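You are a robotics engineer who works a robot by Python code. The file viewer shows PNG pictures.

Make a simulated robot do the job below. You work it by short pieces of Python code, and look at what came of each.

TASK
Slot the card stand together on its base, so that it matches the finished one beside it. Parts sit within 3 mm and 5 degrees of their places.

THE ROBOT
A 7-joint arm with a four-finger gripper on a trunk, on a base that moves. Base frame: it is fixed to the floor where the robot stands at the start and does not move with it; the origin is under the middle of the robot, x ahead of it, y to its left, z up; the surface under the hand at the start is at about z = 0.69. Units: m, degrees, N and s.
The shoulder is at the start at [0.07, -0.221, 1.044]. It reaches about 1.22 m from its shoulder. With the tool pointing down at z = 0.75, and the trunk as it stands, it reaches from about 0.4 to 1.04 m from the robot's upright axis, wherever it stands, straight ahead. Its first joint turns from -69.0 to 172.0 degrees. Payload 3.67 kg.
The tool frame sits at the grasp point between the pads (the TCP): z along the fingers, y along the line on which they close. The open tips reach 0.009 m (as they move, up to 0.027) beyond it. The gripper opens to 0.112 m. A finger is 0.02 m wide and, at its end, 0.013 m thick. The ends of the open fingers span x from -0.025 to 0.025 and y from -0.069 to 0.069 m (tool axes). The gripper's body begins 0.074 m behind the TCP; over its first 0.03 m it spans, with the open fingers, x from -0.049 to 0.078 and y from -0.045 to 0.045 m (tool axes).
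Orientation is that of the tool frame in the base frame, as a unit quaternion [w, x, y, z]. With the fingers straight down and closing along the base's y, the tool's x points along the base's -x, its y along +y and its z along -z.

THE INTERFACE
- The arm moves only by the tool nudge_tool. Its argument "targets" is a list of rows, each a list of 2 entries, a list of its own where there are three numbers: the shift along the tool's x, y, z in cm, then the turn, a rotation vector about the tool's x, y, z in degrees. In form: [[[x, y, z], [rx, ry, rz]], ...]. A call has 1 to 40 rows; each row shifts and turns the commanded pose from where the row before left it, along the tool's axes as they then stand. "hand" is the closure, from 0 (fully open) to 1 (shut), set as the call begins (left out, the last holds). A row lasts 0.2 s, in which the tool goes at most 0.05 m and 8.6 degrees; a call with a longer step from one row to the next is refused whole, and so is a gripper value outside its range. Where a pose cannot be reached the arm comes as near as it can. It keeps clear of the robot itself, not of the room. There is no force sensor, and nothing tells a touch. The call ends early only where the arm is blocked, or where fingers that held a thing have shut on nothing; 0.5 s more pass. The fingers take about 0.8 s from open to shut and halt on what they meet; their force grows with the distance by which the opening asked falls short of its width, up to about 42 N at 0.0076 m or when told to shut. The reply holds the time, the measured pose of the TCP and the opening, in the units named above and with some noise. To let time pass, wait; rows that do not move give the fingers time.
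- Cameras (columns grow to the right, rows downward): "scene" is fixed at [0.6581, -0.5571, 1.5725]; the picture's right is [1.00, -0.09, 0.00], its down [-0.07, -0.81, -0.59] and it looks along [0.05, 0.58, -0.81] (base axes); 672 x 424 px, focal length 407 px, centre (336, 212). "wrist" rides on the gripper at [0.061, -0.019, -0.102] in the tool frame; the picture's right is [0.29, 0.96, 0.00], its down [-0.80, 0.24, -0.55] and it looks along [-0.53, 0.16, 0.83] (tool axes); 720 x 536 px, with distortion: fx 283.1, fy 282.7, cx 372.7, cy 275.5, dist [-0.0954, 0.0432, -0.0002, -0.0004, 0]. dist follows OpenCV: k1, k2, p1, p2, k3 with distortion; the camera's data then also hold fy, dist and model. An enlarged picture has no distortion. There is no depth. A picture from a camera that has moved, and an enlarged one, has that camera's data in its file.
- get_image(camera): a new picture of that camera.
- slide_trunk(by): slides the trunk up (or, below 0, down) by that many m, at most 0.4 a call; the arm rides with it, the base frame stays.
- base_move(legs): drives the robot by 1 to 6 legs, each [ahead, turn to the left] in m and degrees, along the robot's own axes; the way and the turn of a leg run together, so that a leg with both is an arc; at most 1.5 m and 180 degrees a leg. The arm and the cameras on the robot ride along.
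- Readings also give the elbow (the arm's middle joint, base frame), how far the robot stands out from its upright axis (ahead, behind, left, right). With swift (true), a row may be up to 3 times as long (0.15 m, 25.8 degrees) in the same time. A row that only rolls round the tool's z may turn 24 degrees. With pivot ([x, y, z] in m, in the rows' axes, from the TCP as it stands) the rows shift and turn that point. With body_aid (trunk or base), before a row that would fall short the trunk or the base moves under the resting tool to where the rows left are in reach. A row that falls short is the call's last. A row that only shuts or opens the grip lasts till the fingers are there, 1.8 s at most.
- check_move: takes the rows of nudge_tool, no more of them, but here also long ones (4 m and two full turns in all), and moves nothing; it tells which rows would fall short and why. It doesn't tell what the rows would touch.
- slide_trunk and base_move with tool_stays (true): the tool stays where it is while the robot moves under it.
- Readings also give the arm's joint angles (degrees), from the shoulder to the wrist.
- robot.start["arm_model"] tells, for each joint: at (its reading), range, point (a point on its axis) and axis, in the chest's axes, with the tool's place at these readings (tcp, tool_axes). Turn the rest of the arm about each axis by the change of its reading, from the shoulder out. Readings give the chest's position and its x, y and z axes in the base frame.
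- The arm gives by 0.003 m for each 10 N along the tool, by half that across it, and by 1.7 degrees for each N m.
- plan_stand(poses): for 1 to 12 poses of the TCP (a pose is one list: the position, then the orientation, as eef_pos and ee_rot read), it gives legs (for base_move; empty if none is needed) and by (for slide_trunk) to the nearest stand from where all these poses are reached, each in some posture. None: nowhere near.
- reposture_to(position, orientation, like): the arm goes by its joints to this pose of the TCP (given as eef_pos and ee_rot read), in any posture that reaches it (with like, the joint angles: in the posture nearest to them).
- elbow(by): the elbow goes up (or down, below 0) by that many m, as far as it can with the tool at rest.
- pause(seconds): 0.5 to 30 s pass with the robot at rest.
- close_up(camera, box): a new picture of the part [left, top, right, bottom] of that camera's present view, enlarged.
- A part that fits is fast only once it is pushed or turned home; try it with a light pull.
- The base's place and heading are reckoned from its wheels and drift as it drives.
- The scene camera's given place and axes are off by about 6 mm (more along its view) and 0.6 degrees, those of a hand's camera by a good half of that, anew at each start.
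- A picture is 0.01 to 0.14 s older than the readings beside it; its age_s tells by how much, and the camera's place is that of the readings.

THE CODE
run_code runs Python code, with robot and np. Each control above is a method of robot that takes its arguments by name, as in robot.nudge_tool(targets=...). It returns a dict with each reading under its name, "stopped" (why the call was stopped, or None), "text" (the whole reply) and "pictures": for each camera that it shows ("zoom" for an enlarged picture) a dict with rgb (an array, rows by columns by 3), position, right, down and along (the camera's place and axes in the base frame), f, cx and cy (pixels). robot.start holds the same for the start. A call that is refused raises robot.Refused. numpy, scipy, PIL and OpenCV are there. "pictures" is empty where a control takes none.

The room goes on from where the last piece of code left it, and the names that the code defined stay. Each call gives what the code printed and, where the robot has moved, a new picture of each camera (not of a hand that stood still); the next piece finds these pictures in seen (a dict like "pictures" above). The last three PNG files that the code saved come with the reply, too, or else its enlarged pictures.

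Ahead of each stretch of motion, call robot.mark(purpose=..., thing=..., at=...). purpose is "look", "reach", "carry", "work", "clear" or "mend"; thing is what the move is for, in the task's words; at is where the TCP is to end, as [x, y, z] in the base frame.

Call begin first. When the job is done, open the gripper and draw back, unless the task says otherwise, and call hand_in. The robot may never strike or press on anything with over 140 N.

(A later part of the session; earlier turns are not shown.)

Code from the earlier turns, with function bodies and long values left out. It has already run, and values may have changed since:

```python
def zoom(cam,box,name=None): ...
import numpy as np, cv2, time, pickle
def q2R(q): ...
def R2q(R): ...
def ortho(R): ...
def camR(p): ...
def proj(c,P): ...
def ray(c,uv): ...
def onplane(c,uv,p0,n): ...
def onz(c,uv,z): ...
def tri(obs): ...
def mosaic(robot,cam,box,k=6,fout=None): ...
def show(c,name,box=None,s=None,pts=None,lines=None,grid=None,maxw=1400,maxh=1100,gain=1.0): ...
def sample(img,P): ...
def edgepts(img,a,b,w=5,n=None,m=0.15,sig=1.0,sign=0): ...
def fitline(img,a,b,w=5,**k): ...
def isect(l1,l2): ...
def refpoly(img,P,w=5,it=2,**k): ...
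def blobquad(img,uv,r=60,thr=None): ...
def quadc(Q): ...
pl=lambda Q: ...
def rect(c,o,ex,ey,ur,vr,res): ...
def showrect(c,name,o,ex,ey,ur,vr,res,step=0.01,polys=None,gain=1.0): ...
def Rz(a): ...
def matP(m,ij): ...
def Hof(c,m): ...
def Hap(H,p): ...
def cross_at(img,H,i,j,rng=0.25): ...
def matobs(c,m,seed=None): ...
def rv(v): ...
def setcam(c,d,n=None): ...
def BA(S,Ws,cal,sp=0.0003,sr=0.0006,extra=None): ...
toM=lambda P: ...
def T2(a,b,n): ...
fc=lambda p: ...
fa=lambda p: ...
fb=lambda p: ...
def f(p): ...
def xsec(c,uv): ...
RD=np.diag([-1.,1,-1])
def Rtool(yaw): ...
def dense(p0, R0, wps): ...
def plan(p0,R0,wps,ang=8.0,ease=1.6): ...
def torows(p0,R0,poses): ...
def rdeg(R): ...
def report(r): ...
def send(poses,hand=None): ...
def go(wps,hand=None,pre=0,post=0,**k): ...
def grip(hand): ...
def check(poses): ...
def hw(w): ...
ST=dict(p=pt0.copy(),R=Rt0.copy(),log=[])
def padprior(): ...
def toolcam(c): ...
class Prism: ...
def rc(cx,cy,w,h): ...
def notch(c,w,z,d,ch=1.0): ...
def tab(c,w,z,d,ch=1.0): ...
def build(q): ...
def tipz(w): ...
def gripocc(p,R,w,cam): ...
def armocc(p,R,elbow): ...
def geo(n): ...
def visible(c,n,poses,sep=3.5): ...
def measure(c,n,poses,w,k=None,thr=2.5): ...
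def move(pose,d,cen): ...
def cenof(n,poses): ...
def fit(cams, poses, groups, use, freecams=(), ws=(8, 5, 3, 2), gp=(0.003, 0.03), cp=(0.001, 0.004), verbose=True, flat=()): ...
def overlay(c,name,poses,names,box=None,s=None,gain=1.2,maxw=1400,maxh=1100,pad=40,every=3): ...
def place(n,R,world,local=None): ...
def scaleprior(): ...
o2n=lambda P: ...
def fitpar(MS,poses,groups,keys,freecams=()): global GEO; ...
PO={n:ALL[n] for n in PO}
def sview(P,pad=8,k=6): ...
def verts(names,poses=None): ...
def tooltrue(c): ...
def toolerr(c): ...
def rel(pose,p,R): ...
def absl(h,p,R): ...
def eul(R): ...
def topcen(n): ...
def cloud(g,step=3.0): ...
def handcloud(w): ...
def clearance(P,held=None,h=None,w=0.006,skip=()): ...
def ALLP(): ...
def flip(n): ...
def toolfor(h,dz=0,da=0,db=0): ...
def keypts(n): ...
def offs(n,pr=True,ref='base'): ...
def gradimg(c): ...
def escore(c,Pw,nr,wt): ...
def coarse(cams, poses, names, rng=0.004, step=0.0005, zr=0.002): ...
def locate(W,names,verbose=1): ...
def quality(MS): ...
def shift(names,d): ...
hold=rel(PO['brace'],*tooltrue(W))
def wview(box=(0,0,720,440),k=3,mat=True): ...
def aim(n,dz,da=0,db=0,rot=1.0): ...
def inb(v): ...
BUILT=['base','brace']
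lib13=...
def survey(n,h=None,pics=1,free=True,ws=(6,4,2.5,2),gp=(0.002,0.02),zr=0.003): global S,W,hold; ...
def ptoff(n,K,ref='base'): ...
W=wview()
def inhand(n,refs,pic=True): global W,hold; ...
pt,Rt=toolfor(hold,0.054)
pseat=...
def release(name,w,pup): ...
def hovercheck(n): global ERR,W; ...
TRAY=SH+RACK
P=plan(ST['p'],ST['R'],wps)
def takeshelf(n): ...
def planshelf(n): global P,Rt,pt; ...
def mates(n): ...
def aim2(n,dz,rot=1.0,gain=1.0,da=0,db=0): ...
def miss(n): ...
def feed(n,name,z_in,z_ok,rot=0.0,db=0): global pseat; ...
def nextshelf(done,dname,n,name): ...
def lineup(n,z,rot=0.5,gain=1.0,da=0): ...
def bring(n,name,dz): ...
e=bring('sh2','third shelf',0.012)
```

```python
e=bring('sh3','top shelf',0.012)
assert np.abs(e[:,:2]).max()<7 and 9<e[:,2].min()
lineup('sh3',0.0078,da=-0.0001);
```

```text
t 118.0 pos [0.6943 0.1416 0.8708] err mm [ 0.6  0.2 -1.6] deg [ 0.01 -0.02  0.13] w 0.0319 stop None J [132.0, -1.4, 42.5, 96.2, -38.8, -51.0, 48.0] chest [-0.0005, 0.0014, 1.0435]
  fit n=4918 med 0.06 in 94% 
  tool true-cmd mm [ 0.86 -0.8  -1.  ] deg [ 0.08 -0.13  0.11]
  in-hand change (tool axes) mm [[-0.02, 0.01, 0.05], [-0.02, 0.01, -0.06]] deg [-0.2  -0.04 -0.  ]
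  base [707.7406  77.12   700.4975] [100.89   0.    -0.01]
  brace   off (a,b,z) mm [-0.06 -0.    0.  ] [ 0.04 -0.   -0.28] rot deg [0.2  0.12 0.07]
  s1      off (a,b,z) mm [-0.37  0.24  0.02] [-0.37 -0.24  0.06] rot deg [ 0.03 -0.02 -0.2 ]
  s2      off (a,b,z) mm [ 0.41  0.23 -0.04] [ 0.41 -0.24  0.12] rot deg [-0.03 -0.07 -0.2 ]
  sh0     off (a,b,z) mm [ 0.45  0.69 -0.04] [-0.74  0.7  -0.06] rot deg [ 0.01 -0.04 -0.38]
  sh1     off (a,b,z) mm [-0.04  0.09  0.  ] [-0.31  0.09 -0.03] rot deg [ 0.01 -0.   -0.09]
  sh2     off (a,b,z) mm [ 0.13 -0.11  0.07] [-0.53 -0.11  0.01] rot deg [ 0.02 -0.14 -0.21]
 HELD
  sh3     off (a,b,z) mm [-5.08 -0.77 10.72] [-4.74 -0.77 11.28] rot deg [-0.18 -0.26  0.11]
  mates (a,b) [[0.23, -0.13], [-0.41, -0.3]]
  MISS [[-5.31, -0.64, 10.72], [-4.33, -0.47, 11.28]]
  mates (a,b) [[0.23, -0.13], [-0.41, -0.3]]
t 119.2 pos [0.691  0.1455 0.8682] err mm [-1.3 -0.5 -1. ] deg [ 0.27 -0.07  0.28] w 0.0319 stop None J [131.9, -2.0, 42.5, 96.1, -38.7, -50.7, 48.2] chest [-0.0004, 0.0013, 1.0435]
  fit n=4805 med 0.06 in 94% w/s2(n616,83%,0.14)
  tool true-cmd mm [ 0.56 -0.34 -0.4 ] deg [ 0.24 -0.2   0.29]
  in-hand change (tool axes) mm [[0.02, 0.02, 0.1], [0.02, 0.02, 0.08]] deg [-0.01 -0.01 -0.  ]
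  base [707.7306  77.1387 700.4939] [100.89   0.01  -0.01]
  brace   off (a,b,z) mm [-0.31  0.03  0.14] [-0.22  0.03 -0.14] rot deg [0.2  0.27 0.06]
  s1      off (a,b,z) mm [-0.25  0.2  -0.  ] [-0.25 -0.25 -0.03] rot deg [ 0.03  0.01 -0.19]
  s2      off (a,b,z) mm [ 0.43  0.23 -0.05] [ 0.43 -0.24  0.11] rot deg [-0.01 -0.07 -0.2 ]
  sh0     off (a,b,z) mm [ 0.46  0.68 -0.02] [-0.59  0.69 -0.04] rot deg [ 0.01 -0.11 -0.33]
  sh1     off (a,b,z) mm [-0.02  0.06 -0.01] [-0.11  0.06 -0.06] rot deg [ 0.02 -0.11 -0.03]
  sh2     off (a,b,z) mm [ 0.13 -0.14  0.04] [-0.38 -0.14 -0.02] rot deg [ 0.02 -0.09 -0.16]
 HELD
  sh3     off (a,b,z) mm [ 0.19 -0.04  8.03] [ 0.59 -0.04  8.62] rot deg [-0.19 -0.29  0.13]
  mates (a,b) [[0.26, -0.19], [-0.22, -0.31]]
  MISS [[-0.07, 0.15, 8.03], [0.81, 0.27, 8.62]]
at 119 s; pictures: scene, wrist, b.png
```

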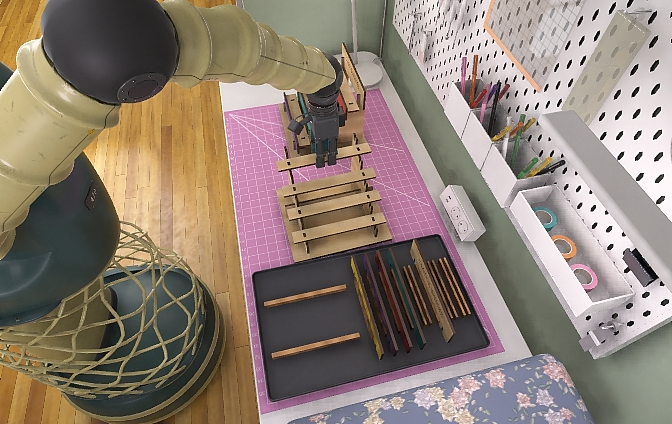

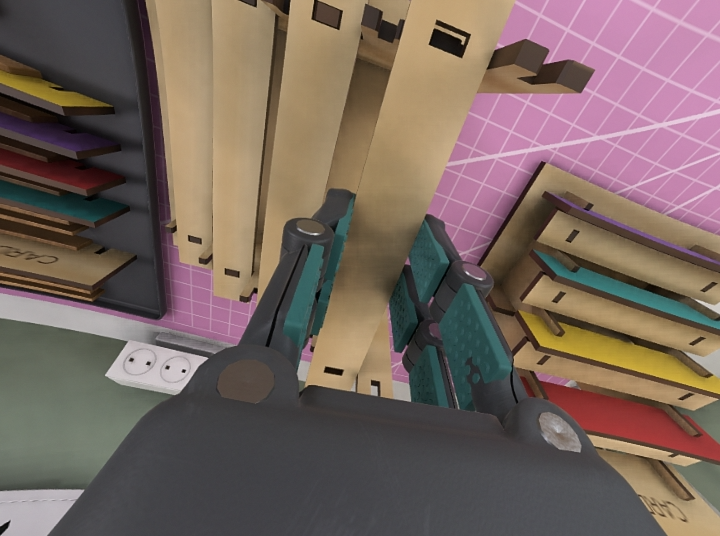

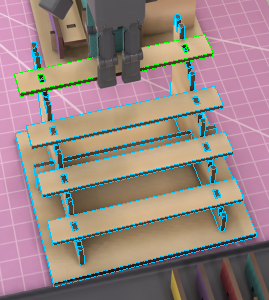

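```python
print(feed('sh3','top shelf',0.0035,5.0,rot=0.3))
```

```text
mates (a,b) [[0.26, -0.19], [-0.22, -0.31]]
t 120.4 pos [0.6914 0.145  0.8639] err mm [-1.2 -0.8 -0.5] deg [-0.23  0.06  0.26] w 0.0319 stop None J [131.8, -2.3, 42.2, 96.0, -38.7, -50.7, 48.4] chest [-0.0004, 0.0013, 1.0435]
  fit n=4833 med 0.05 in 93% w/s2(n665,81%,0.15)
  tool true-cmd mm [-0.09 -0.96 -0.23] deg [-0.14 -0.16  0.3 ]
  in-hand change (tool axes) mm [[0.0, 0.01, 0.01], [0.0, -0.01, 0.01]] deg [-0.03  0.    0.  ]
  base [707.7278  77.1387 700.4805] [100.89  -0.    -0.01]
  brace   off (a,b,z) mm [-0.48  0.13  0.52] [-0.39  0.13  0.27] rot deg [0.18 0.12 0.06]
  s1      off (a,b,z) mm [-0.23  0.16  0.04] [-0.23 -0.29  0.03] rot deg [-0.12  0.01 -0.19]
  s2      off (a,b,z) mm [-0.11  0.25 -0.06] [-0.11 -0.01  0.12] rot deg [-0.05 -0.08 -0.11]
  sh0     off (a,b,z) mm [-0.1   0.73 -0.  ] [-0.59  0.73 -0.05] rot deg [ 0.02 -0.08 -0.15]
  sh1     off (a,b,z) mm [-0.58  0.19 -0.  ] [-0.13  0.19 -0.05] rot deg [ 0.02 -0.05  0.14]
  sh2     off (a,b,z) mm [-0.43  0.08  0.06] [-0.37  0.08 -0.  ] rot deg [ 0.02 -0.12  0.02]
 HELD
  sh3     off (a,b,z) mm [-0.69  0.55  3.63] [-0.51  0.55  3.69] rot deg [-0.02  0.14  0.06]
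  mates (a,b) [[-0.31, 0.13], [-0.21, 0.05]]
  MISS [[-0.38, 0.42, 3.63], [-0.3, 0.5, 3.69]]
  mates (a,b) [[-0.31, 0.13], [-0.21, 0.05]]
t 121.5 pos [0.6928 0.145  0.8595] err mm [-0.  -1.   2.7] deg [-0.11  0.07  0.26] w 0.0319 stop None J [131.4, -2.4, 42.0, 95.9, -38.7, -50.4, 48.2] chest [-0.0003, -0.0015, 1.0445]
  fit n=4824 med 0.05 in 93% w/s2(n665,81%,0.16)
  tool true-cmd mm [ 0.7  -1.12  3.77] deg [-0.02 -0.1   0.35]
  in-hand change (tool axes) mm [[-0.01, -0.0, -0.07], [-0.01, -0.06, -0.1]] deg [-0.05 -0.01  0.02]
  base [707.7419  77.1196 700.4811] [100.89  -0.01  -0.01]
  brace   off (a,b,z) mm [-0.44  0.05  0.13] [-0.27  0.05 -0.13] rot deg [0.19 0.27 0.12]
  s1      off (a,b,z) mm [-0.22  0.23  0.05] [-0.22 -0.22  0.05] rot deg [ 0.16  0.   -0.19]
  s2      off (a,b,z) mm [-0.27  0.29 -0.04] [-0.27  0.04  0.12] rot deg [ 0.2  -0.07 -0.11]
  sh0     off (a,b,z) mm [-0.27  0.57  0.02] [-0.6   0.57 -0.02] rot deg [ 0.01 -0.1  -0.11]
  sh1     off (a,b,z) mm [-0.72 -0.11 -0.  ] [-0.13 -0.11 -0.03] rot deg [ 0.01 -0.02  0.19]
  sh2     off (a,b,z) mm [-0.57 -0.39  0.05] [-0.36 -0.39  0.01] rot deg [ 0.01 -0.12  0.07]
 HELD
  sh3     off (a,b,z) mm [-0.81 -0.4   0.08] [-0.57 -0.4   0.08] rot deg [-0.   -0.03  0.08]
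  mates (a,b) [[-0.44, -0.48], [-0.22, -0.63]]
  MISS [[-0.37, 0.08, 0.08], [-0.35, 0.23, 0.08]]
True
at 122 s; pictures: scene, wrist, b.png
```

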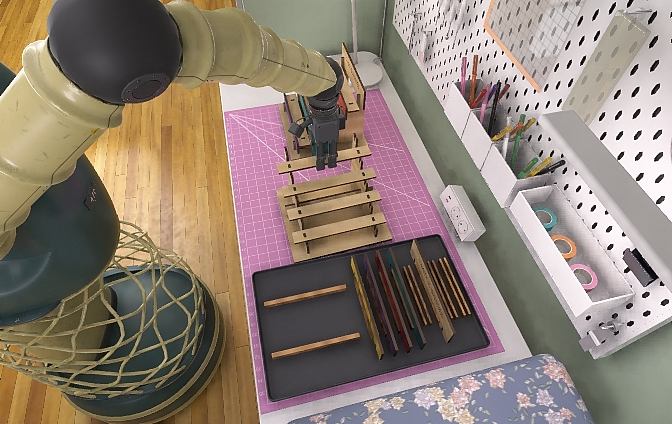

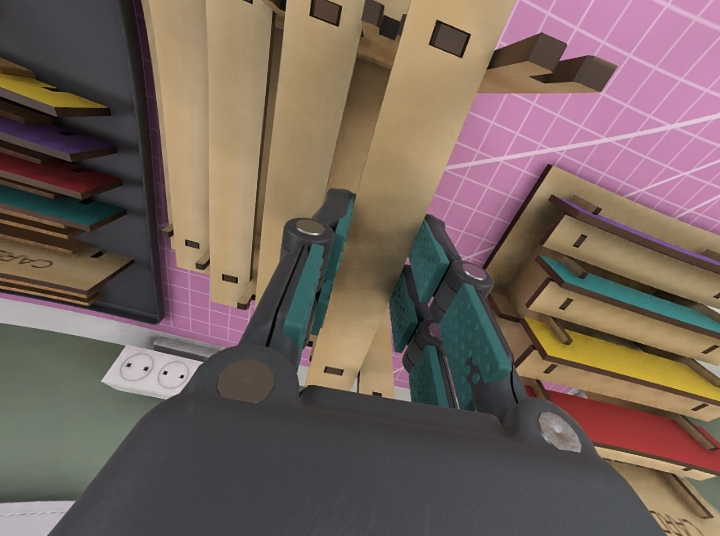

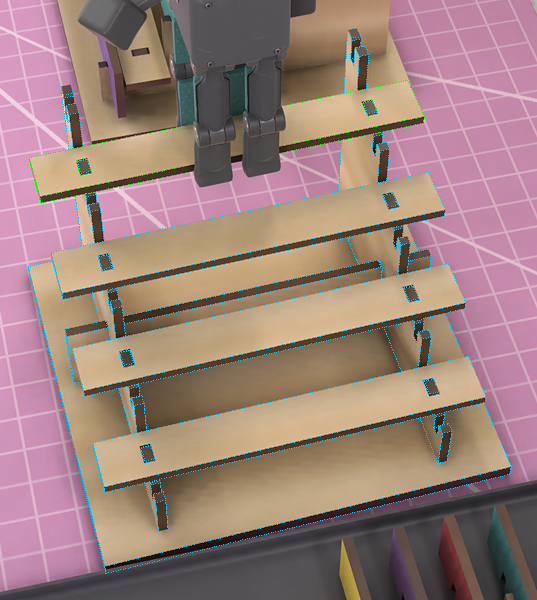

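```python
lib20=r'''
def reachlip(n,name,lift,w0,depth=0.0103):
    Gp=topcen(n)+[0,0,0.0271-depth]; Rp=Rtool(-81.4); b=np.array([-0.0008,0.0008,0])
    if w0>0.02:
        go([(pseat+[0,0,0.024],ST['R'],0,0.02)])
    wps=[(pseat+[0,0,lift],ST['R'],0.02,0.025),(Gp+[-0.005,0.02,0.06],Rp,0.03,0.045),(Gp+b+[0,0,depth+0.007],Rp,0,0.02)]
    P=plan(ST['p'],ST['R'],wps,ang=8.5); clearance(P,w=0.018)
    assert 'every row' in check(P)['text']
    robot.mark(purpose='reach',thing=name,at=Gp.tolist())
    send(P,hw(0.018))
    hovercheck(n)
    G=topcen(n)+[0,0,0.0271-depth]-ERR[0]*0.7; R=Rtool(eul(PO[n][0])[0]-90+0.15-0.7*rdeg(ERR[1])[2])
    go([(G,R,0,0.01)])
    r=grip(1); assert 0.003<r['grip_width']<0.008
    inhand(n,TRAY+BUILT); planlip(n)
def planlip(n):
    global pt,Rt,P
    pt,Rt=toolfor(hold,0.037); print(pt,eul(Rt@RD))
    zc=pt[2]+0.028
    mid=pt-inb([70,0,0])+[0,0,0.028]
    wps=[(ST['p']+[0,0,0.085],ST['R'],0.02,0.025),(0.5*(ST['p']+mid)*[1,1,0]+[0,0,max(0.845,zc-0.02)],Rtool(-38),0.05,0.045),(mid,Rtool(3),0.04,0.045),(pt+inb([-8,0,18]),Rt,0.012,0.035),(pt+inb([-0.5,0.5,0]),Rt,0,0.012)]
    P=plan(ST['p'],ST['R'],wps,ang=8.5); clearance(P,n,hold,w=0.006); check(P)
    clearance([toolfor(hold,0.0)],w=0.006,skip=[n])
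'''
open('lib20.py','w').write(lib20); exec(lib20)
release('top shelf',0.040,pseat+[0,0,0.024]); BUILT.append('sh3')
reachlip('purple','purple lip',0.05,0.04)
```

```text
t 122.3 pos [0.693  0.1445 0.8599] err mm [ 0.2 -1.5 -0.9] deg [-0.11  0.07  0.37] w 0.0397 stop None J [131.3, -2.1, 42.3, 95.9, -39.2, -50.7, 48.6] chest [-0.0005, -0.0008, 1.0429]
t 123.4 pos [0.6917 0.1443 0.8827] err mm [-1.1 -1.7 -2.1] deg [-0.11  0.07  0.37] w 0.0397 stop None J [132.9, -1.6, 43.1, 95.7, -38.1, -52.4, 47.8] chest [-0.0006, -0.0008, 1.043]
clear hand/part: 21sh3 36sh3 29sh3 31sh3 47sh2 49sh2 - - - - - 58yell 44yell 26yell 12yell 8yell
every row is in reach
t 127.2 pos [ 0.793  -0.194   0.7718] err mm [-0.8 -0.9 -1.8] deg [-0.07 -0.09 -0.  ] w 0.0177 stop None J [130.7, 7.0, 10.1, 95.8, -20.4, -37.4, 99.3] chest [0.0007, 0.0008, 1.0437]
  tool true-cmd mm [ 0.24  0.35 -1.09] deg [-0.2  -0.06  0.02]
  fit n=797 med 0.13 in 99% 
  purple  moved [-0.04 -0.03  0.  ] [ 0.   -0.   -0.02] sd [0.03 0.04 0.02] [0.01 0.01 0.03]
  fit n=154 med 0.21 in 92% 
t 128.2 pos [ 0.7929 -0.1946  0.7557] err mm [-1.5 -0.4 -1.3] deg [-0.07 -0.09 -0.11] w 0.0177 stop None J [129.3, 6.7, 9.8, 95.4, -20.4, -36.3, 99.1] chest [0.0007, 0.0008, 1.0437]
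t 128.9 pos [ 0.7935 -0.1935  0.7564] err mm [-0.9  0.7 -0.6] deg [-0.07 -0.09 -0.11] w 0.0061 stop None J [129.3, 6.7, 9.8, 95.4, -20.3, -36.4, 99.1] chest [0.0007, 0.0008, 1.0437]
  tool true-cmd mm [ 0.61  0.84 -0.33] deg [-0.21 -0.01 -0.04]
  fit n=778 med 0.17 in 98% 
  coarse [0.5 1.  0.5]
  purple  moved [-0.18 -0.43  0.6 ] [-0.07  0.71 -0.1 ] sd [0.07 0.1  0.39] [0.25 0.06 0.05]
  fit n=162 med 0.09 in 100% 
[ 0.7257 -0.0166  0.8057] [11.0856 -0.207   0.8306]
clear hand/part: 12yell/24yell 22yell/24yell 44yell/26yell -/40yell -/43yell -/43red -/44red -/44red -/43teal -/42teal -/41teal -/39teal -/36teal -/33teal -/36s2 46sh1/19sh0 39sh1/9sh0 37sh1/5sh0
every row is in reach
clear hand/part: 1sh0
at 129 s; pictures: scene, wrist, a.png
```

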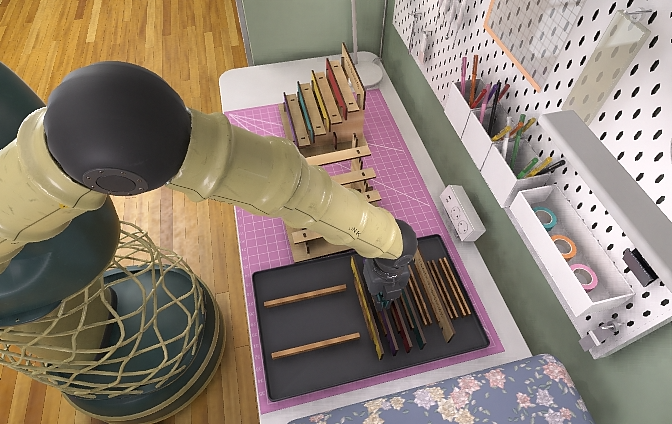

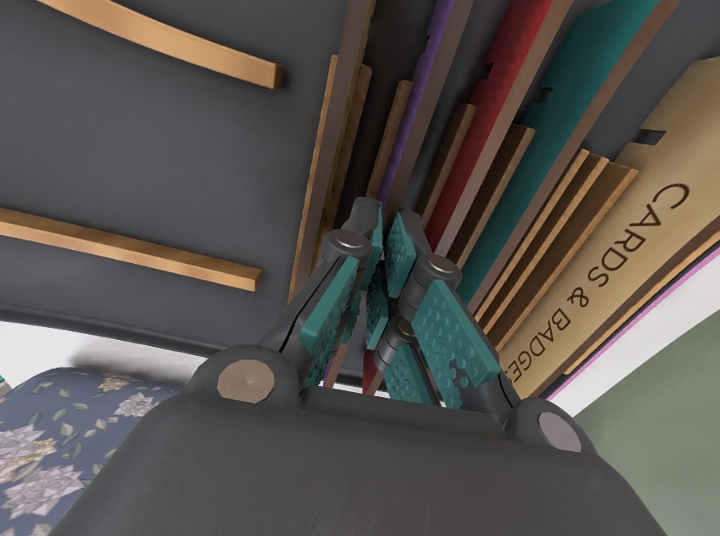

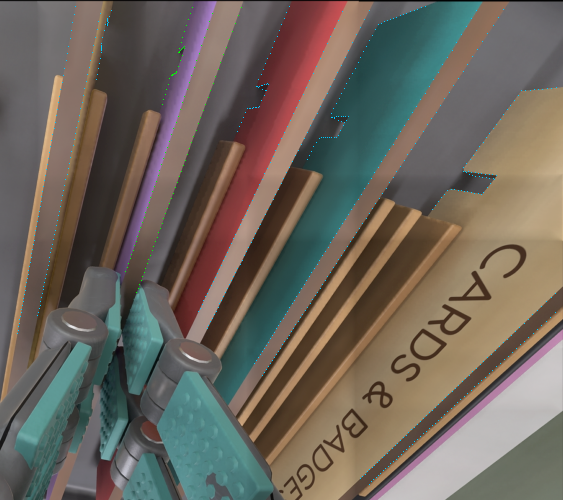

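```python
e=bring('purple','purple lip',0.037)
overlay(W,'a.png',PO,['purple']+BUILT,maxh=600)
```

```text
t 133.0 pos [ 0.7272 -0.018   0.8026] err mm [ 1.9 -0.8 -3.1] deg [ 0.08 -0.1  -0.07] w 0.0061 stop None J [129.6, 9.3, 32.7, 102.2, -45.1, -43.7, 40.9] chest [0.0007, 0.0008, 1.0438]
  coarse [-0.5  0.5 -2. ]
  fit n=3466 med 0.06 in 95% 
  tool true-cmd mm [ 0.89 -0.7  -1.64] deg [ 0.11 -0.19 -0.01]
  in-hand change (tool axes) mm [[0.22, 0.26, 1.16], [0.22, 0.14, 1.18]] deg [-0.03  0.01  0.04]
  base [707.7329  77.1321 700.4844] [100.88  -0.01  -0.01]
  brace   off (a,b,z) mm [-0.35  0.03  0.11] [-0.32  0.03  0.07] rot deg [0.03 0.15 0.02]
  s1      off (a,b,z) mm [-0.26  0.22  0.26] [-0.26 -0.15  0.51] rot deg [-0.02 -0.11 -0.16]
  s2      off (a,b,z) mm [-0.44  0.24  0.07] [-0.44  0.01  0.14] rot deg [ 0.03 -0.03 -0.1 ]
  sh0     off (a,b,z) mm [-0.31  0.67  0.05] [-0.65  0.67  0.04] rot deg [ 0.   -0.05 -0.11]
  sh1     off (a,b,z) mm [-0.77  0.09  0.03] [-0.24  0.09  0.11] rot deg [-0.03 -0.04  0.17]
  sh2     off (a,b,z) mm [-0.61 -0.08 -0.01] [-0.48 -0.08  0.07] rot deg [-0.03 -0.04  0.04]
  sh3     off (a,b,z) mm [-1.82 -0.29  0.24] [-1.52 -0.29  0.23] rot deg [0.   0.36 0.1 ]
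 HELD
  purple  off (a,b,z) mm [-1.02 -0.29 33.88] [-1.13 -0.29 34.5 ] rot deg [-0.19 -0.1  -0.04]
  mates (a,b) [[-0.46, 0.28], [-0.33, 0.34]]
  MISS [[-0.56, -0.57, 33.88], [-0.8, -0.63, 34.5]]
at 133 s; pictures: scene, wrist, b.png, a.png
```

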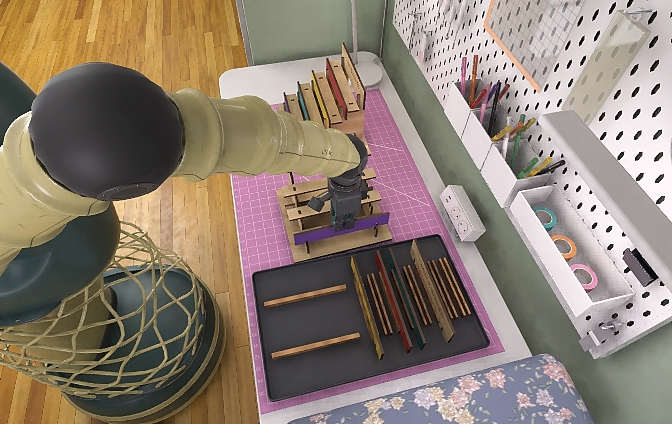

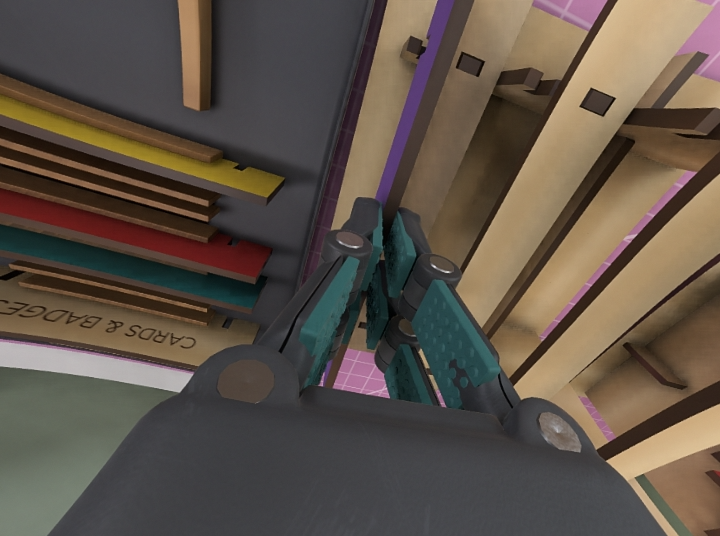

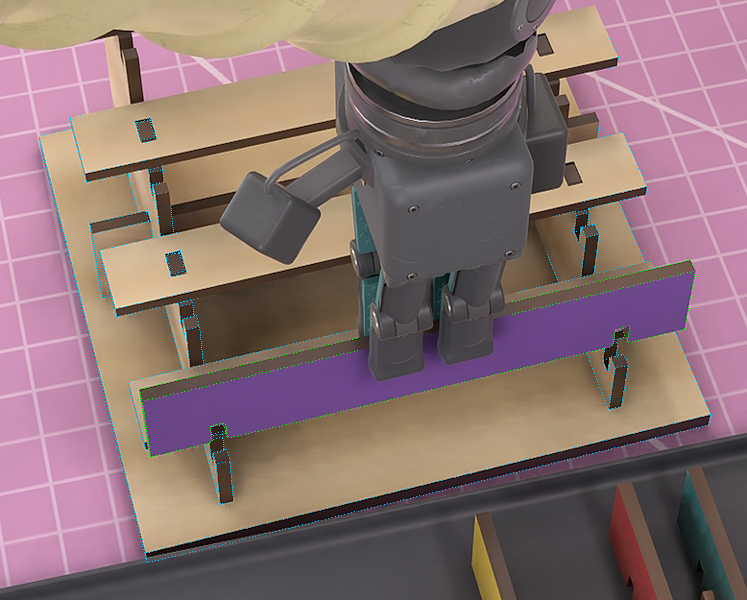

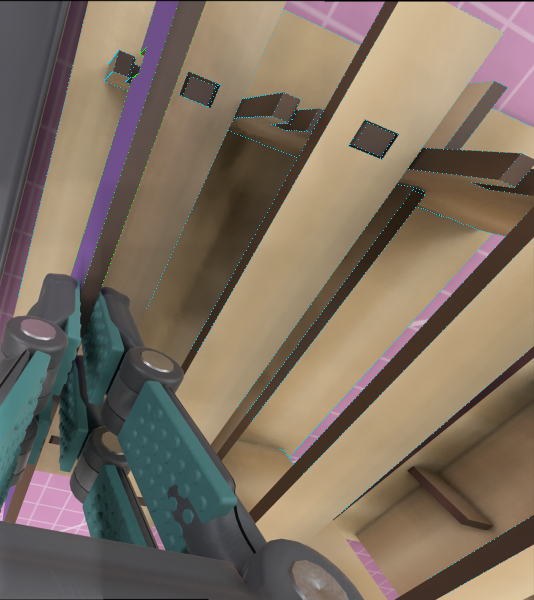

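```python
lib21=r'''
def slide(n,name,zm_=0.013):
    d,_=offs(n,False); z0=d[:,2].mean()/1000; z=zm_+0.0025
    p,R=aim2(n,z,rot=0.5); h=z0-z
    go([(p+[0,0,h-0.002],R,0,0.002),(p,R,0,0.005)])
    survey(n,hold,pics=0); e=miss(n)
    if np.abs(e[:,:2]).max()<1.3 and np.abs(e[:,2]-z*1000).max()<2:
        return feed(n,name,zm_-0.004,zm_*1000-2,rot=0.3)
'''
open('lib21.py','w').write(lib21); exec(lib21)
print(slide('purple','purple lip'))
```

```text
mates (a,b) [[-0.46, 0.28], [-0.33, 0.34]]
t 134.6 pos [ 0.7263 -0.0165  0.7849] err mm [ 1.6  0.  -2.1] deg [ 0.15 -0.18 -0.1 ] w 0.0061 stop None J [128.2, 8.8, 32.4, 102.2, -46.3, -42.5, 41.8] chest [0.0007, 0.0008, 1.0438]
  fit n=3116 med 0.07 in 96% 
  tool true-cmd mm [ 0.53 -0.07 -0.82] deg [ 0.19 -0.3  -0.06]
  in-hand change (tool axes) mm [[-0.06, -0.01, -0.28], [-0.06, 0.03, -0.25]] deg [-0.08  0.01 -0.01]
  base [707.7419  77.1411 700.485 ] [100.87  -0.01  -0.02]
  brace   off (a,b,z) mm [-0.36  0.05  0.09] [-0.3   0.05  0.04] rot deg [0.04 0.14 0.04]
  s1      off (a,b,z) mm [-0.37  0.24  0.4 ] [-0.37 -0.16  0.63] rot deg [-0.07 -0.1  -0.17]
  s2      off (a,b,z) mm [-0.44  0.24  0.1 ] [-0.44  0.02  0.22] rot deg [ 0.02 -0.05 -0.09]
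  sh0     off (a,b,z) mm [-0.4   0.65  0.2 ] [-0.64  0.65  0.03] rot deg [ 0.05  0.18 -0.08]
  sh1     off (a,b,z) mm [-0.93  0.09  0.16] [-0.19  0.1   0.  ] rot deg [0.05 0.04 0.24]
  sh2     off (a,b,z) mm [-0.63 -0.02 -0.05] [-0.52 -0.02  0.06] rot deg [-0.03 -0.01  0.04]
  sh3     off (a,b,z) mm [-1.85 -0.26  0.24] [-1.51 -0.26  0.23] rot deg [0.   0.36 0.11]
 HELD
  purple  off (a,b,z) mm [ 0.39  0.34 16.26] [ 0.31  0.34 16.92] rot deg [-0.21 -0.19 -0.02]
  mates (a,b) [[-0.48, 0.28], [-0.44, 0.38]]
  MISS [[0.87, 0.06, 16.26], [0.75, -0.04, 16.92]]
  mates (a,b) [[-0.48, 0.28], [-0.44, 0.38]]
t 136.4 pos [ 0.7255 -0.0183  0.779 ] err mm [ 0.6 -1.1 -0.4] deg [ 0.32 -0.11 -0.11] w 0.0061 stop None J [127.8, 8.7, 32.0, 102.2, -46.4, -41.9, 41.7] chest [0.0008, 0.0009, 1.0438]
  fit n=3048 med 0.08 in 94% 
  tool true-cmd mm [ 0.51 -0.59 -0.09] deg [ 0.33 -0.3  -0.04]
  in-hand change (tool axes) mm [[-0.02, 0.12, 0.13], [-0.02, 0.13, 0.1]] deg [-0.18 -0.01 -0.  ]
  base [707.7321  77.058  700.4884] [100.86  -0.01  -0.02]
  brace   off (a,b,z) mm [-0.71 -0.23  0.4 ] [-1.11 -0.22  0.79] rot deg [-0.28  0.16 -0.29]
  s1      off (a,b,z) mm [-0.65  0.32  0.6 ] [-0.65 -0.09  0.88] rot deg [-0.05 -0.12 -0.18]
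  s2      off (a,b,z) mm [-0.45  0.25  0.03] [-0.45  0.01  0.14] rot deg [ 0.02 -0.04 -0.1 ]
  sh0     off (a,b,z) mm [-0.38  0.67  0.14] [-0.73  0.67 -0.03] rot deg [ 0.06  0.1  -0.11]
  sh1     off (a,b,z) mm [-0.95  0.08  0.18] [-0.32  0.09  0.  ] rot deg [0.06 0.03 0.2 ]
  sh2     off (a,b,z) mm [-0.66 -0.03 -0.04] [-0.7  -0.03  0.09] rot deg [-0.04  0.   -0.01]
  sh3     off (a,b,z) mm [-1.85 -0.31  0.24] [-1.6  -0.31  0.22] rot deg [0.   0.36 0.08]
 HELD
  purple  off (a,b,z) mm [-0.63  0.38  9.33] [-0.58  0.38  9.9 ] rot deg [-0.18 -0.45  0.02]
  mates (a,b) [[-0.48, 0.3], [-0.73, 0.47]]
  MISS [[-0.15, 0.08, 9.33], [0.15, -0.09, 9.9]]
  mates (a,b) [[-0.48, 0.3], [-0.73, 0.47]]
t 137.9 pos [ 0.7246 -0.0178  0.7689] err mm [-0.3 -0.6  3.1] deg [-0.14 -0.15 -0.11] w 0.0061 stop None J [127.1, 7.9, 31.5, 101.8, -46.5, -41.4, 42.0] chest [-0.0008, 0.0008, 1.0444]
  fit n=2910 med 0.08 in 94% w/s2(n502,81%,0.16)
  tool true-cmd mm [ 0.28 -0.34  3.87] deg [-0.14 -0.21 -0.06]
  in-hand change (tool axes) mm [[0.05, 0.08, -0.05], [0.05, 0.02, 0.03]] deg [-0.09  0.02  0.02]
  base [707.613   76.9489 700.495 ] [100.83  -0.    -0.01]
  brace   off (a,b,z) mm [-1.26 -0.52  0.69] [-2.14 -0.51  1.47] rot deg [-0.55  0.37 -0.63]
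  s1      off (a,b,z) mm [-0.83  0.45  0.81] [-0.83 -0.02  0.91] rot deg [ 0.12 -0.04 -0.2 ]
  s2      off (a,b,z) mm [-0.43  0.33  0.12] [-0.43  0.03  0.23] rot deg [ 0.15 -0.05 -0.13]
  sh0     off (a,b,z) mm [-0.35  0.57  0.14] [-0.71  0.58 -0.03] rot deg [ 0.05  0.68 -0.11]
  sh1     off (a,b,z) mm [-0.98 -0.08  0.23] [-0.33 -0.08  0.06] rot deg [0.05 0.06 0.21]
  sh2     off (a,b,z) mm [-0.64 -0.26 -0.01] [-0.71 -0.26  0.11] rot deg [-0.04  0.   -0.02]
  sh3     off (a,b,z) mm [-1.8  -0.41  0.24] [-1.59 -0.41  0.22] rot deg [0.   0.35 0.07]
 HELD
  purple  off (a,b,z) mm [-0.67  0.61 -0.01] [-0.66  0.61 -0.07] rot deg [ 0.02 -0.09  0.  ]
  mates (a,b) [[-0.46, 0.3], [-0.86, 0.5]]
  MISS [[-0.21, 0.31, -0.01], [0.2, 0.11, -0.07]]
True
at 138 s; pictures: scene, wrist, b.png
```

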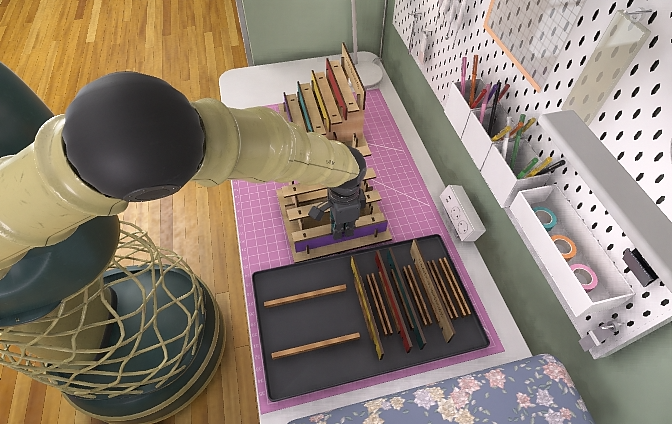

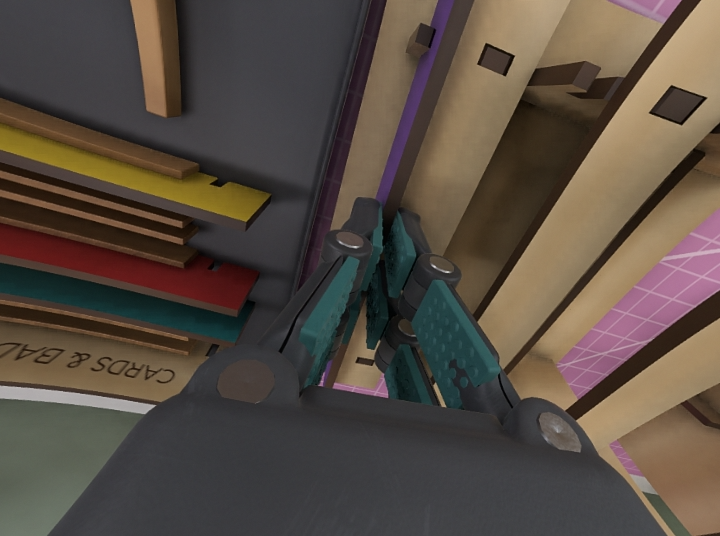

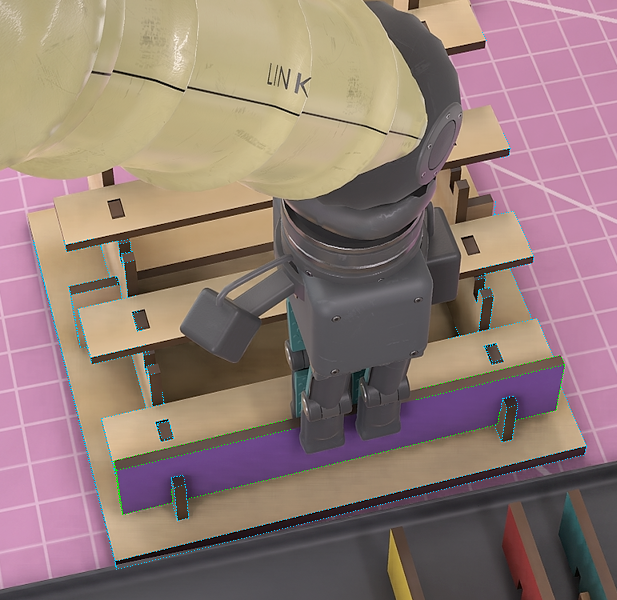

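```python
lib13b=lib13.replace("    W=wview()\n","    W=wview()\n    for m in BUILT[1:]: PO[m]=PO['base']\n").replace("ws=ws,gp=gp,verbose=0,flat=[0])","ws=ws,gp=gp,verbose=0,flat=list(range(len(BUILT))))").replace("    for m in BUILT[1:]: offs(m)\n","    print('  built (a,b):',{m:np.round(offs(m,False)[0].mean(0)[:2],1).tolist() for m in BUILT[1:]})\n")
exec(lib13b)
release('purple lip',0.018,pseat+[0,0,0.04]); BUILT.append('purple')
for m in BUILT[1:]: PO[m]=(PO['base'][0],PO['base'][1]+inb([-0.45,0.1,0]))
reachlip('teal','teal lip',0.05,0.018)
```

```text
t 138.6 pos [ 0.7247 -0.0175  0.7686] err mm [-0.2 -0.3 -1.2] deg [ 0.32 -0.11 -0.11] w 0.018 stop None J [127.1, 8.1, 31.5, 102.0, -46.4, -41.1, 41.8] chest [0.0006, -0.0003, 1.0436]
clear hand/part: 6purp 19purp 38purp 39purp 40purp 44purp 51yell 51red 50red 50red 50red 49red 45red 28red 13red 8red
every row is in reach
t 142.4 pos [ 0.8568 -0.1827  0.773 ] err mm [ 1.7  1.1 -0.6] deg [-0.16 -0.01  0.32] w 0.018 stop None J [125.9, 6.6, 12.2, 84.9, -20.5, -43.7, 98.3] chest [0.0013, 0.0008, 1.0437]
  tool true-cmd mm [1.49 0.45 0.14] deg [-0.35 -0.12  0.22]
  fit n=536 med 0.17 in 98% 
  teal    moved [0.04 0.01 0.  ] [0.   0.   0.03] sd [0.03 0.04 0.02] [0.01 0.01 0.02]
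  fit n=148 med 0.16 in 99% 
t 143.5 pos [ 0.8557 -0.1847  0.7558] err mm [ 0.8  0.2 -0.4] deg [-0.24 -0.1   0.3 ] w 0.018 stop None J [124.6, 6.3, 11.9, 84.6, -20.4, -42.5, 98.2] chest [0.0013, 0.0009, 1.0437]
t 144.1 pos [ 0.8558 -0.1847  0.7549] err mm [ 0.9  0.2 -1.3] deg [-0.24 -0.1   0.3 ] w 0.0061 stop None J [124.6, 6.3, 11.9, 84.7, -20.4, -42.4, 98.2] chest [0.0014, 0.0009, 1.0437]
  tool true-cmd mm [1.47 0.83 0.01] deg [-0.35 -0.12  0.21]
  fit n=478 med 0.17 in 99% 
  coarse [0.25 0.   0.5 ]
  teal    moved [ 0.17 -0.26  0.54] [-0.01  0.91 -0.  ] sd [0.08 0.11 0.39] [0.27 0.05 0.05]
  fit n=164 med 0.05 in 99% 
[0.7157 0.0302 0.8392] [11.0337 -0.479   0.9624]
clear hand/part: 11red/23red 21red/23red 43red/24red -/40red -/44red -/45red -/43purp -/39purp -/39purp -/41purp -/44purp -/47purp -/51purp -/51s2 -/36s2 46sh2/19sh1 39sh2/9sh1 37sh2/5sh1
every row is in reach
clear hand/part: 1sh1
at 144 s; pictures: scene, wrist, a.png
```

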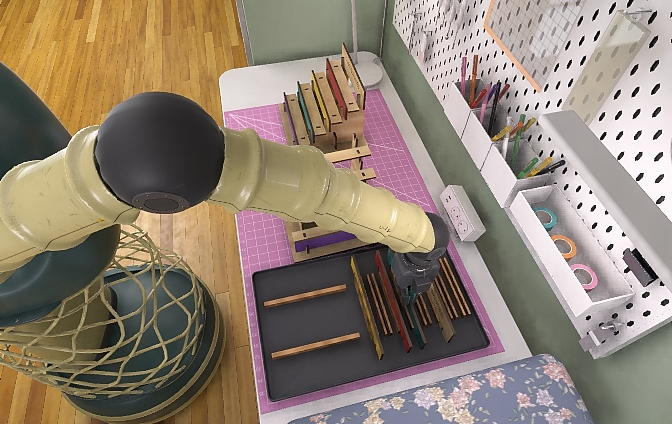

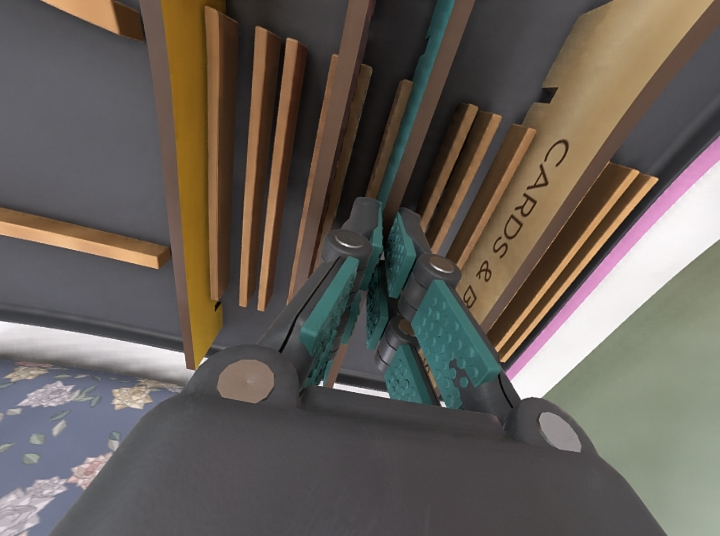

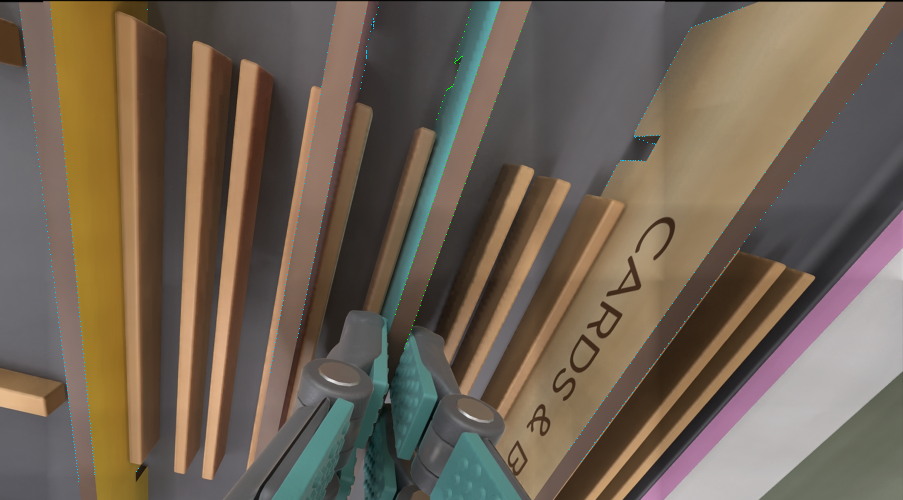

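```python
e=bring('teal','teal lip',0.037)
assert np.abs(e[:,:2]).max()<3 and 32.5<e[:,2].min()
print(slide('teal','teal lip'))
```

```text
t 148.1 pos [0.7173 0.0301 0.8373] err mm [ 2.   0.5 -1.9] deg [ 0.14  0.05 -0.13] w 0.0061 stop None J [131.4, 6.9, 36.3, 101.3, -42.8, -46.5, 43.0] chest [0.0013, 0.0012, 1.0442]
  coarse [-0.5  0.5 -2.5]
  fit n=4817 med 0.07 in 93% w/base(n122,82%,0.06) w/brace(n268,83%,0.06)
  tool true-cmd mm [ 1.68 -0.05 -0.24] deg [ 0.13 -0.02 -0.04]
  in-hand change (tool axes) mm [[0.18, 0.26, 0.93], [0.18, 0.18, 0.68]] deg [-0.18 -0.08  0.03]
  base [707.6349  77.0345 700.4907] [100.84  -0.01  -0.01]
  built (a,b): {'brace': [-0.1, 0.1], 's1': [-0.3, -0.0], 's2': [-0.3, 0.2], 'sh0': [0.1, 0.6], 'sh1': [-0.4, 0.1], 'sh2': [-0.5, -0.0], 'sh3': [-0.7, 0.1], 'purple': [-0.6, 0.6]}
 HELD
  teal    off (a,b,z) mm [-0.45 -0.98 35.77] [-0.69 -0.97 36.16] rot deg [-0.12 -0.3  -0.08]
  mates (a,b) [[-0.35, 0.27], [-0.3, 0.18]]
  MISS [[-0.1, -1.25, 35.77], [-0.39, -1.15, 36.16]]
  mates (a,b) [[-0.35, 0.27], [-0.3, 0.18]]
t 149.9 pos [0.7142 0.0307 0.8186] err mm [ 0.1  0.9 -0.2] deg [ 0.3   0.02 -0.18] w 0.0061 stop None J [130.3, 6.0, 35.3, 101.5, -43.3, -44.5, 43.5] chest [0.0013, 0.0009, 1.0441]
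  fit n=4407 med 0.08 in 93% w/s2(n657,80%,0.14)
  tool true-cmd mm [1.2  0.29 0.12] deg [ 0.28 -0.07 -0.15]
  in-hand change (tool axes) mm [[0.02, 0.07, 0.37], [0.02, 0.06, 0.34]] deg [-0.05 -0.01  0.  ]
  base [707.6338  77.0211 700.4892] [100.84  -0.01  -0.01]
  built (a,b): {'brace': [-0.1, 0.3], 's1': [-0.2, -0.0], 's2': [-0.3, 0.2], 'sh0': [0.1, 0.5], 'sh1': [-0.4, -0.1], 'sh2': [-0.4, -0.3], 'sh3': [-0.6, -0.4], 'purple': [-0.5, 0.5]}
 HELD
  teal    off (a,b,z) mm [ 0.54  0.57 15.31] [ 0.11  0.57 15.75] rot deg [-0.14 -0.33 -0.14]
  mates (a,b) [[-0.31, 0.29], [-0.19, 0.16]]
  MISS [[0.85, 0.28, 15.31], [0.3, 0.41, 15.75]]
  mates (a,b) [[-0.31, 0.29], [-0.19, 0.16]]
t 151.5 pos [0.7147 0.0301 0.8113] err mm [ 0.1  0.7 -0.9] deg [-0.03 -0.28 -0.  ] w 0.0061 stop None J [130.1, 5.4, 34.8, 101.6, -43.7, -43.9, 43.7] chest [0.0011, 0.0011, 1.0441]
  fit n=4409 med 0.08 in 92% w/s2(n691,76%,0.16) s/s1(n354,83%,0.10)
  tool true-cmd mm [ 0.65  0.15 -0.11] deg [-0.   -0.36  0.05]
  in-hand change (tool axes) mm [[-0.04, 0.11, -0.31], [-0.03, 0.06, -0.3]] deg [-0.15  0.    0.02]
  base [707.6385  77.0203 700.4778] [100.84  -0.02  -0.01]
  built (a,b): {'brace': [-0.1, 0.3], 's1': [-0.2, 0.2], 's2': [-0.4, 0.2], 'sh0': [0.1, 0.5], 'sh1': [-0.4, -0.1], 'sh2': [-0.5, -0.2], 'sh3': [-0.7, -0.4], 'purple': [-0.6, 0.5]}
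 HELD
  teal    off (a,b,z) mm [-0.7   0.52  8.58] [-0.39  0.53  9.6 ] rot deg [-0.32 -0.05  0.1 ]
  mates (a,b) [[-0.42, 0.29], [-0.2, 0.29]]
  MISS [[-0.28, 0.23, 8.58], [-0.19, 0.24, 9.6]]
  mates (a,b) [[-0.42, 0.29], [-0.2, 0.29]]
t 152.9 pos [0.7153 0.0301 0.803 ] err mm [0.6 0.6 3.9] deg [-0.18  0.06 -0.  ] w 0.0061 stop None J [128.9, 5.5, 35.1, 101.2, -44.8, -44.0, 44.3] chest [-0.0003, -0.0012, 1.0461]
  fit n=4228 med 0.10 in 91% w/s2(n633,73%,0.32) s/s1(n370,77%,0.14) s/s2(n354,83%,0.22)
  tool true-cmd mm [1.2  0.32 3.93] deg [-0.18 -0.06  0.15]
  in-hand change (tool axes) mm [[0.07, 0.06, 0.06], [0.07, 0.08, 0.05]] deg [-0.12 -0.01 -0.  ]
  base [707.6372  76.9421 700.4859] [100.88  -0.02  -0.02]
  built (a,b): {'brace': [-0.1, 0.1], 's1': [-0.4, 0.5], 's2': [-0.4, 0.5], 'sh0': [-0.0, 0.5], 'sh1': [-0.5, 0.1], 'sh2': [-0.5, 0.1], 'sh3': [-0.8, 0.3], 'purple': [-0.6, 0.5]}
 HELD
  teal    off (a,b,z) mm [-0.61  0.25 -0.02] [-0.08  0.26 -0.03] rot deg [ 0.   -0.05  0.17]
  mates (a,b) [[-0.42, 0.45], [-0.36, 0.48]]
  MISS [[-0.19, -0.2, -0.02], [0.28, -0.22, -0.03]]
True
at 153 s; pictures: scene, wrist, b.png
```

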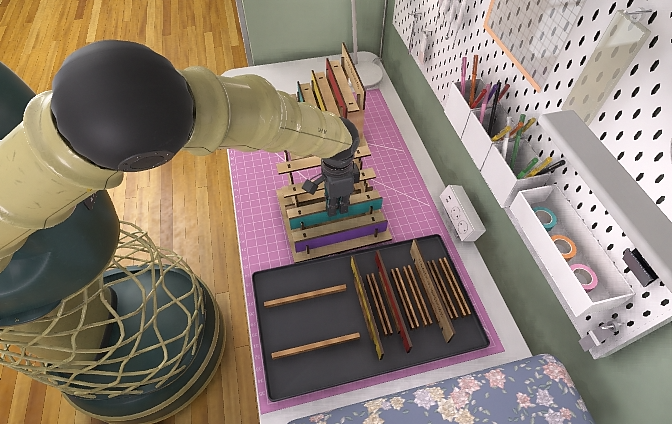

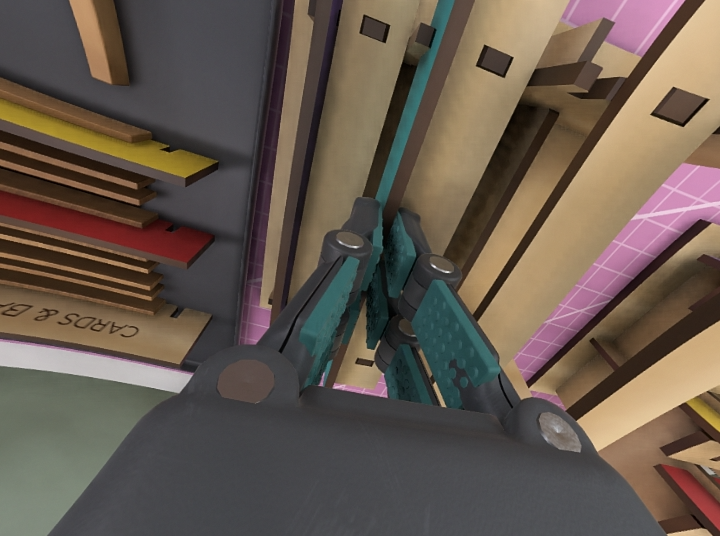

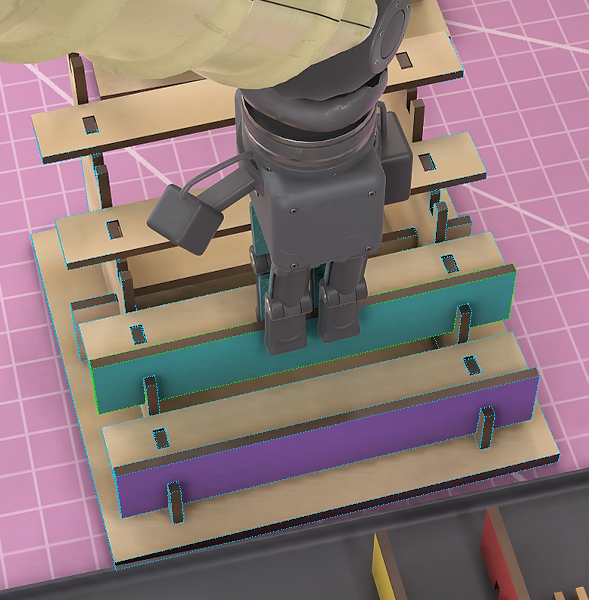

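```python
release('teal lip',0.018,pseat+[0,0,0.04]); BUILT.append('teal')
reachlip('yellow','yellow lip',0.045,0.018)
```

```text
t 153.7 pos [0.7156 0.0302 0.8032] err mm [0.9 0.7 0.1] deg [-0.19  0.17 -0.  ] w 0.0175 stop None J [128.9, 5.6, 35.1, 101.2, -44.7, -44.1, 44.2] chest [0.0002, -0.0012, 1.0458]
clear hand/part: 6teal 18teal 31teal 29teal 33teal 45teal 55purp 58purp - 59yell 56yell 53yell 45yell 27yell 13yell 8yell
every row is in reach
t 157.4 pos [ 0.7634 -0.198   0.7717] err mm [ 0.3 -0.3 -1.9] deg [ 0.09 -0.07  0.32] w 0.018 stop None J [132.9, 6.8, 8.9, 100.7, -19.8, -34.3, 98.8] chest [-0.0006, -0.0004, 1.0442]
  tool true-cmd mm [ 1.1   1.03 -1.2 ] deg [-0.03 -0.13  0.36]
  fit n=474 med 0.10 in 99% 
  yellow  moved [0.04 0.03 0.  ] [0.   0.   0.02] sd [0.03 0.03 0.02] [0.01 0.01 0.02]
  fit n=151 med 0.13 in 100% 
t 158.5 pos [ 0.7648 -0.1991  0.756 ] err mm [ 1.6  0.1 -1.1] deg [ 0.1  -0.24 -0.25] w 0.018 stop None J [131.6, 6.5, 8.4, 100.4, -19.5, -33.1, 98.9] chest [-0.0006, -0.0004, 1.0444]
t 159.3 pos [ 0.7628 -0.2     0.7566] err mm [-0.4 -0.8 -0.5] deg [ 0.1  -0.24 -0.25] w 0.0057 stop None J [131.6, 6.5, 8.4, 100.5, -19.5, -33.0, 98.9] chest [-0.0006, -0.0004, 1.0444]
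  tool true-cmd mm [ 0.68  0.68 -0.46] deg [-0.03 -0.15 -0.05]
  fit n=410 med 0.12 in 99% 
  coarse [0.5 0.  0.5]
  yellow  moved [-0.43 -0.16  0.26] [ 0.02  0.09 -0.31] sd [0.07 0.1  0.41] [0.24 0.04 0.05]
  fit n=157 med 0.06 in 96% 
[0.7073 0.0776 0.874 ] [11.0352 -0.0939  0.2571]
clear hand/part: 44red/42base 48red/49base -/57red -/- -/56purp -/51purp -/54purp -/52teal -/47teal -/45teal -/46teal -/48teal -/50teal -/52teal -/36s2 46sh3/20sh2 39sh3/9sh2 37sh3/5sh2
every row is in reach
clear hand/part: 1sh2
at 159 s; pictures: scene, wrist, a.png
```

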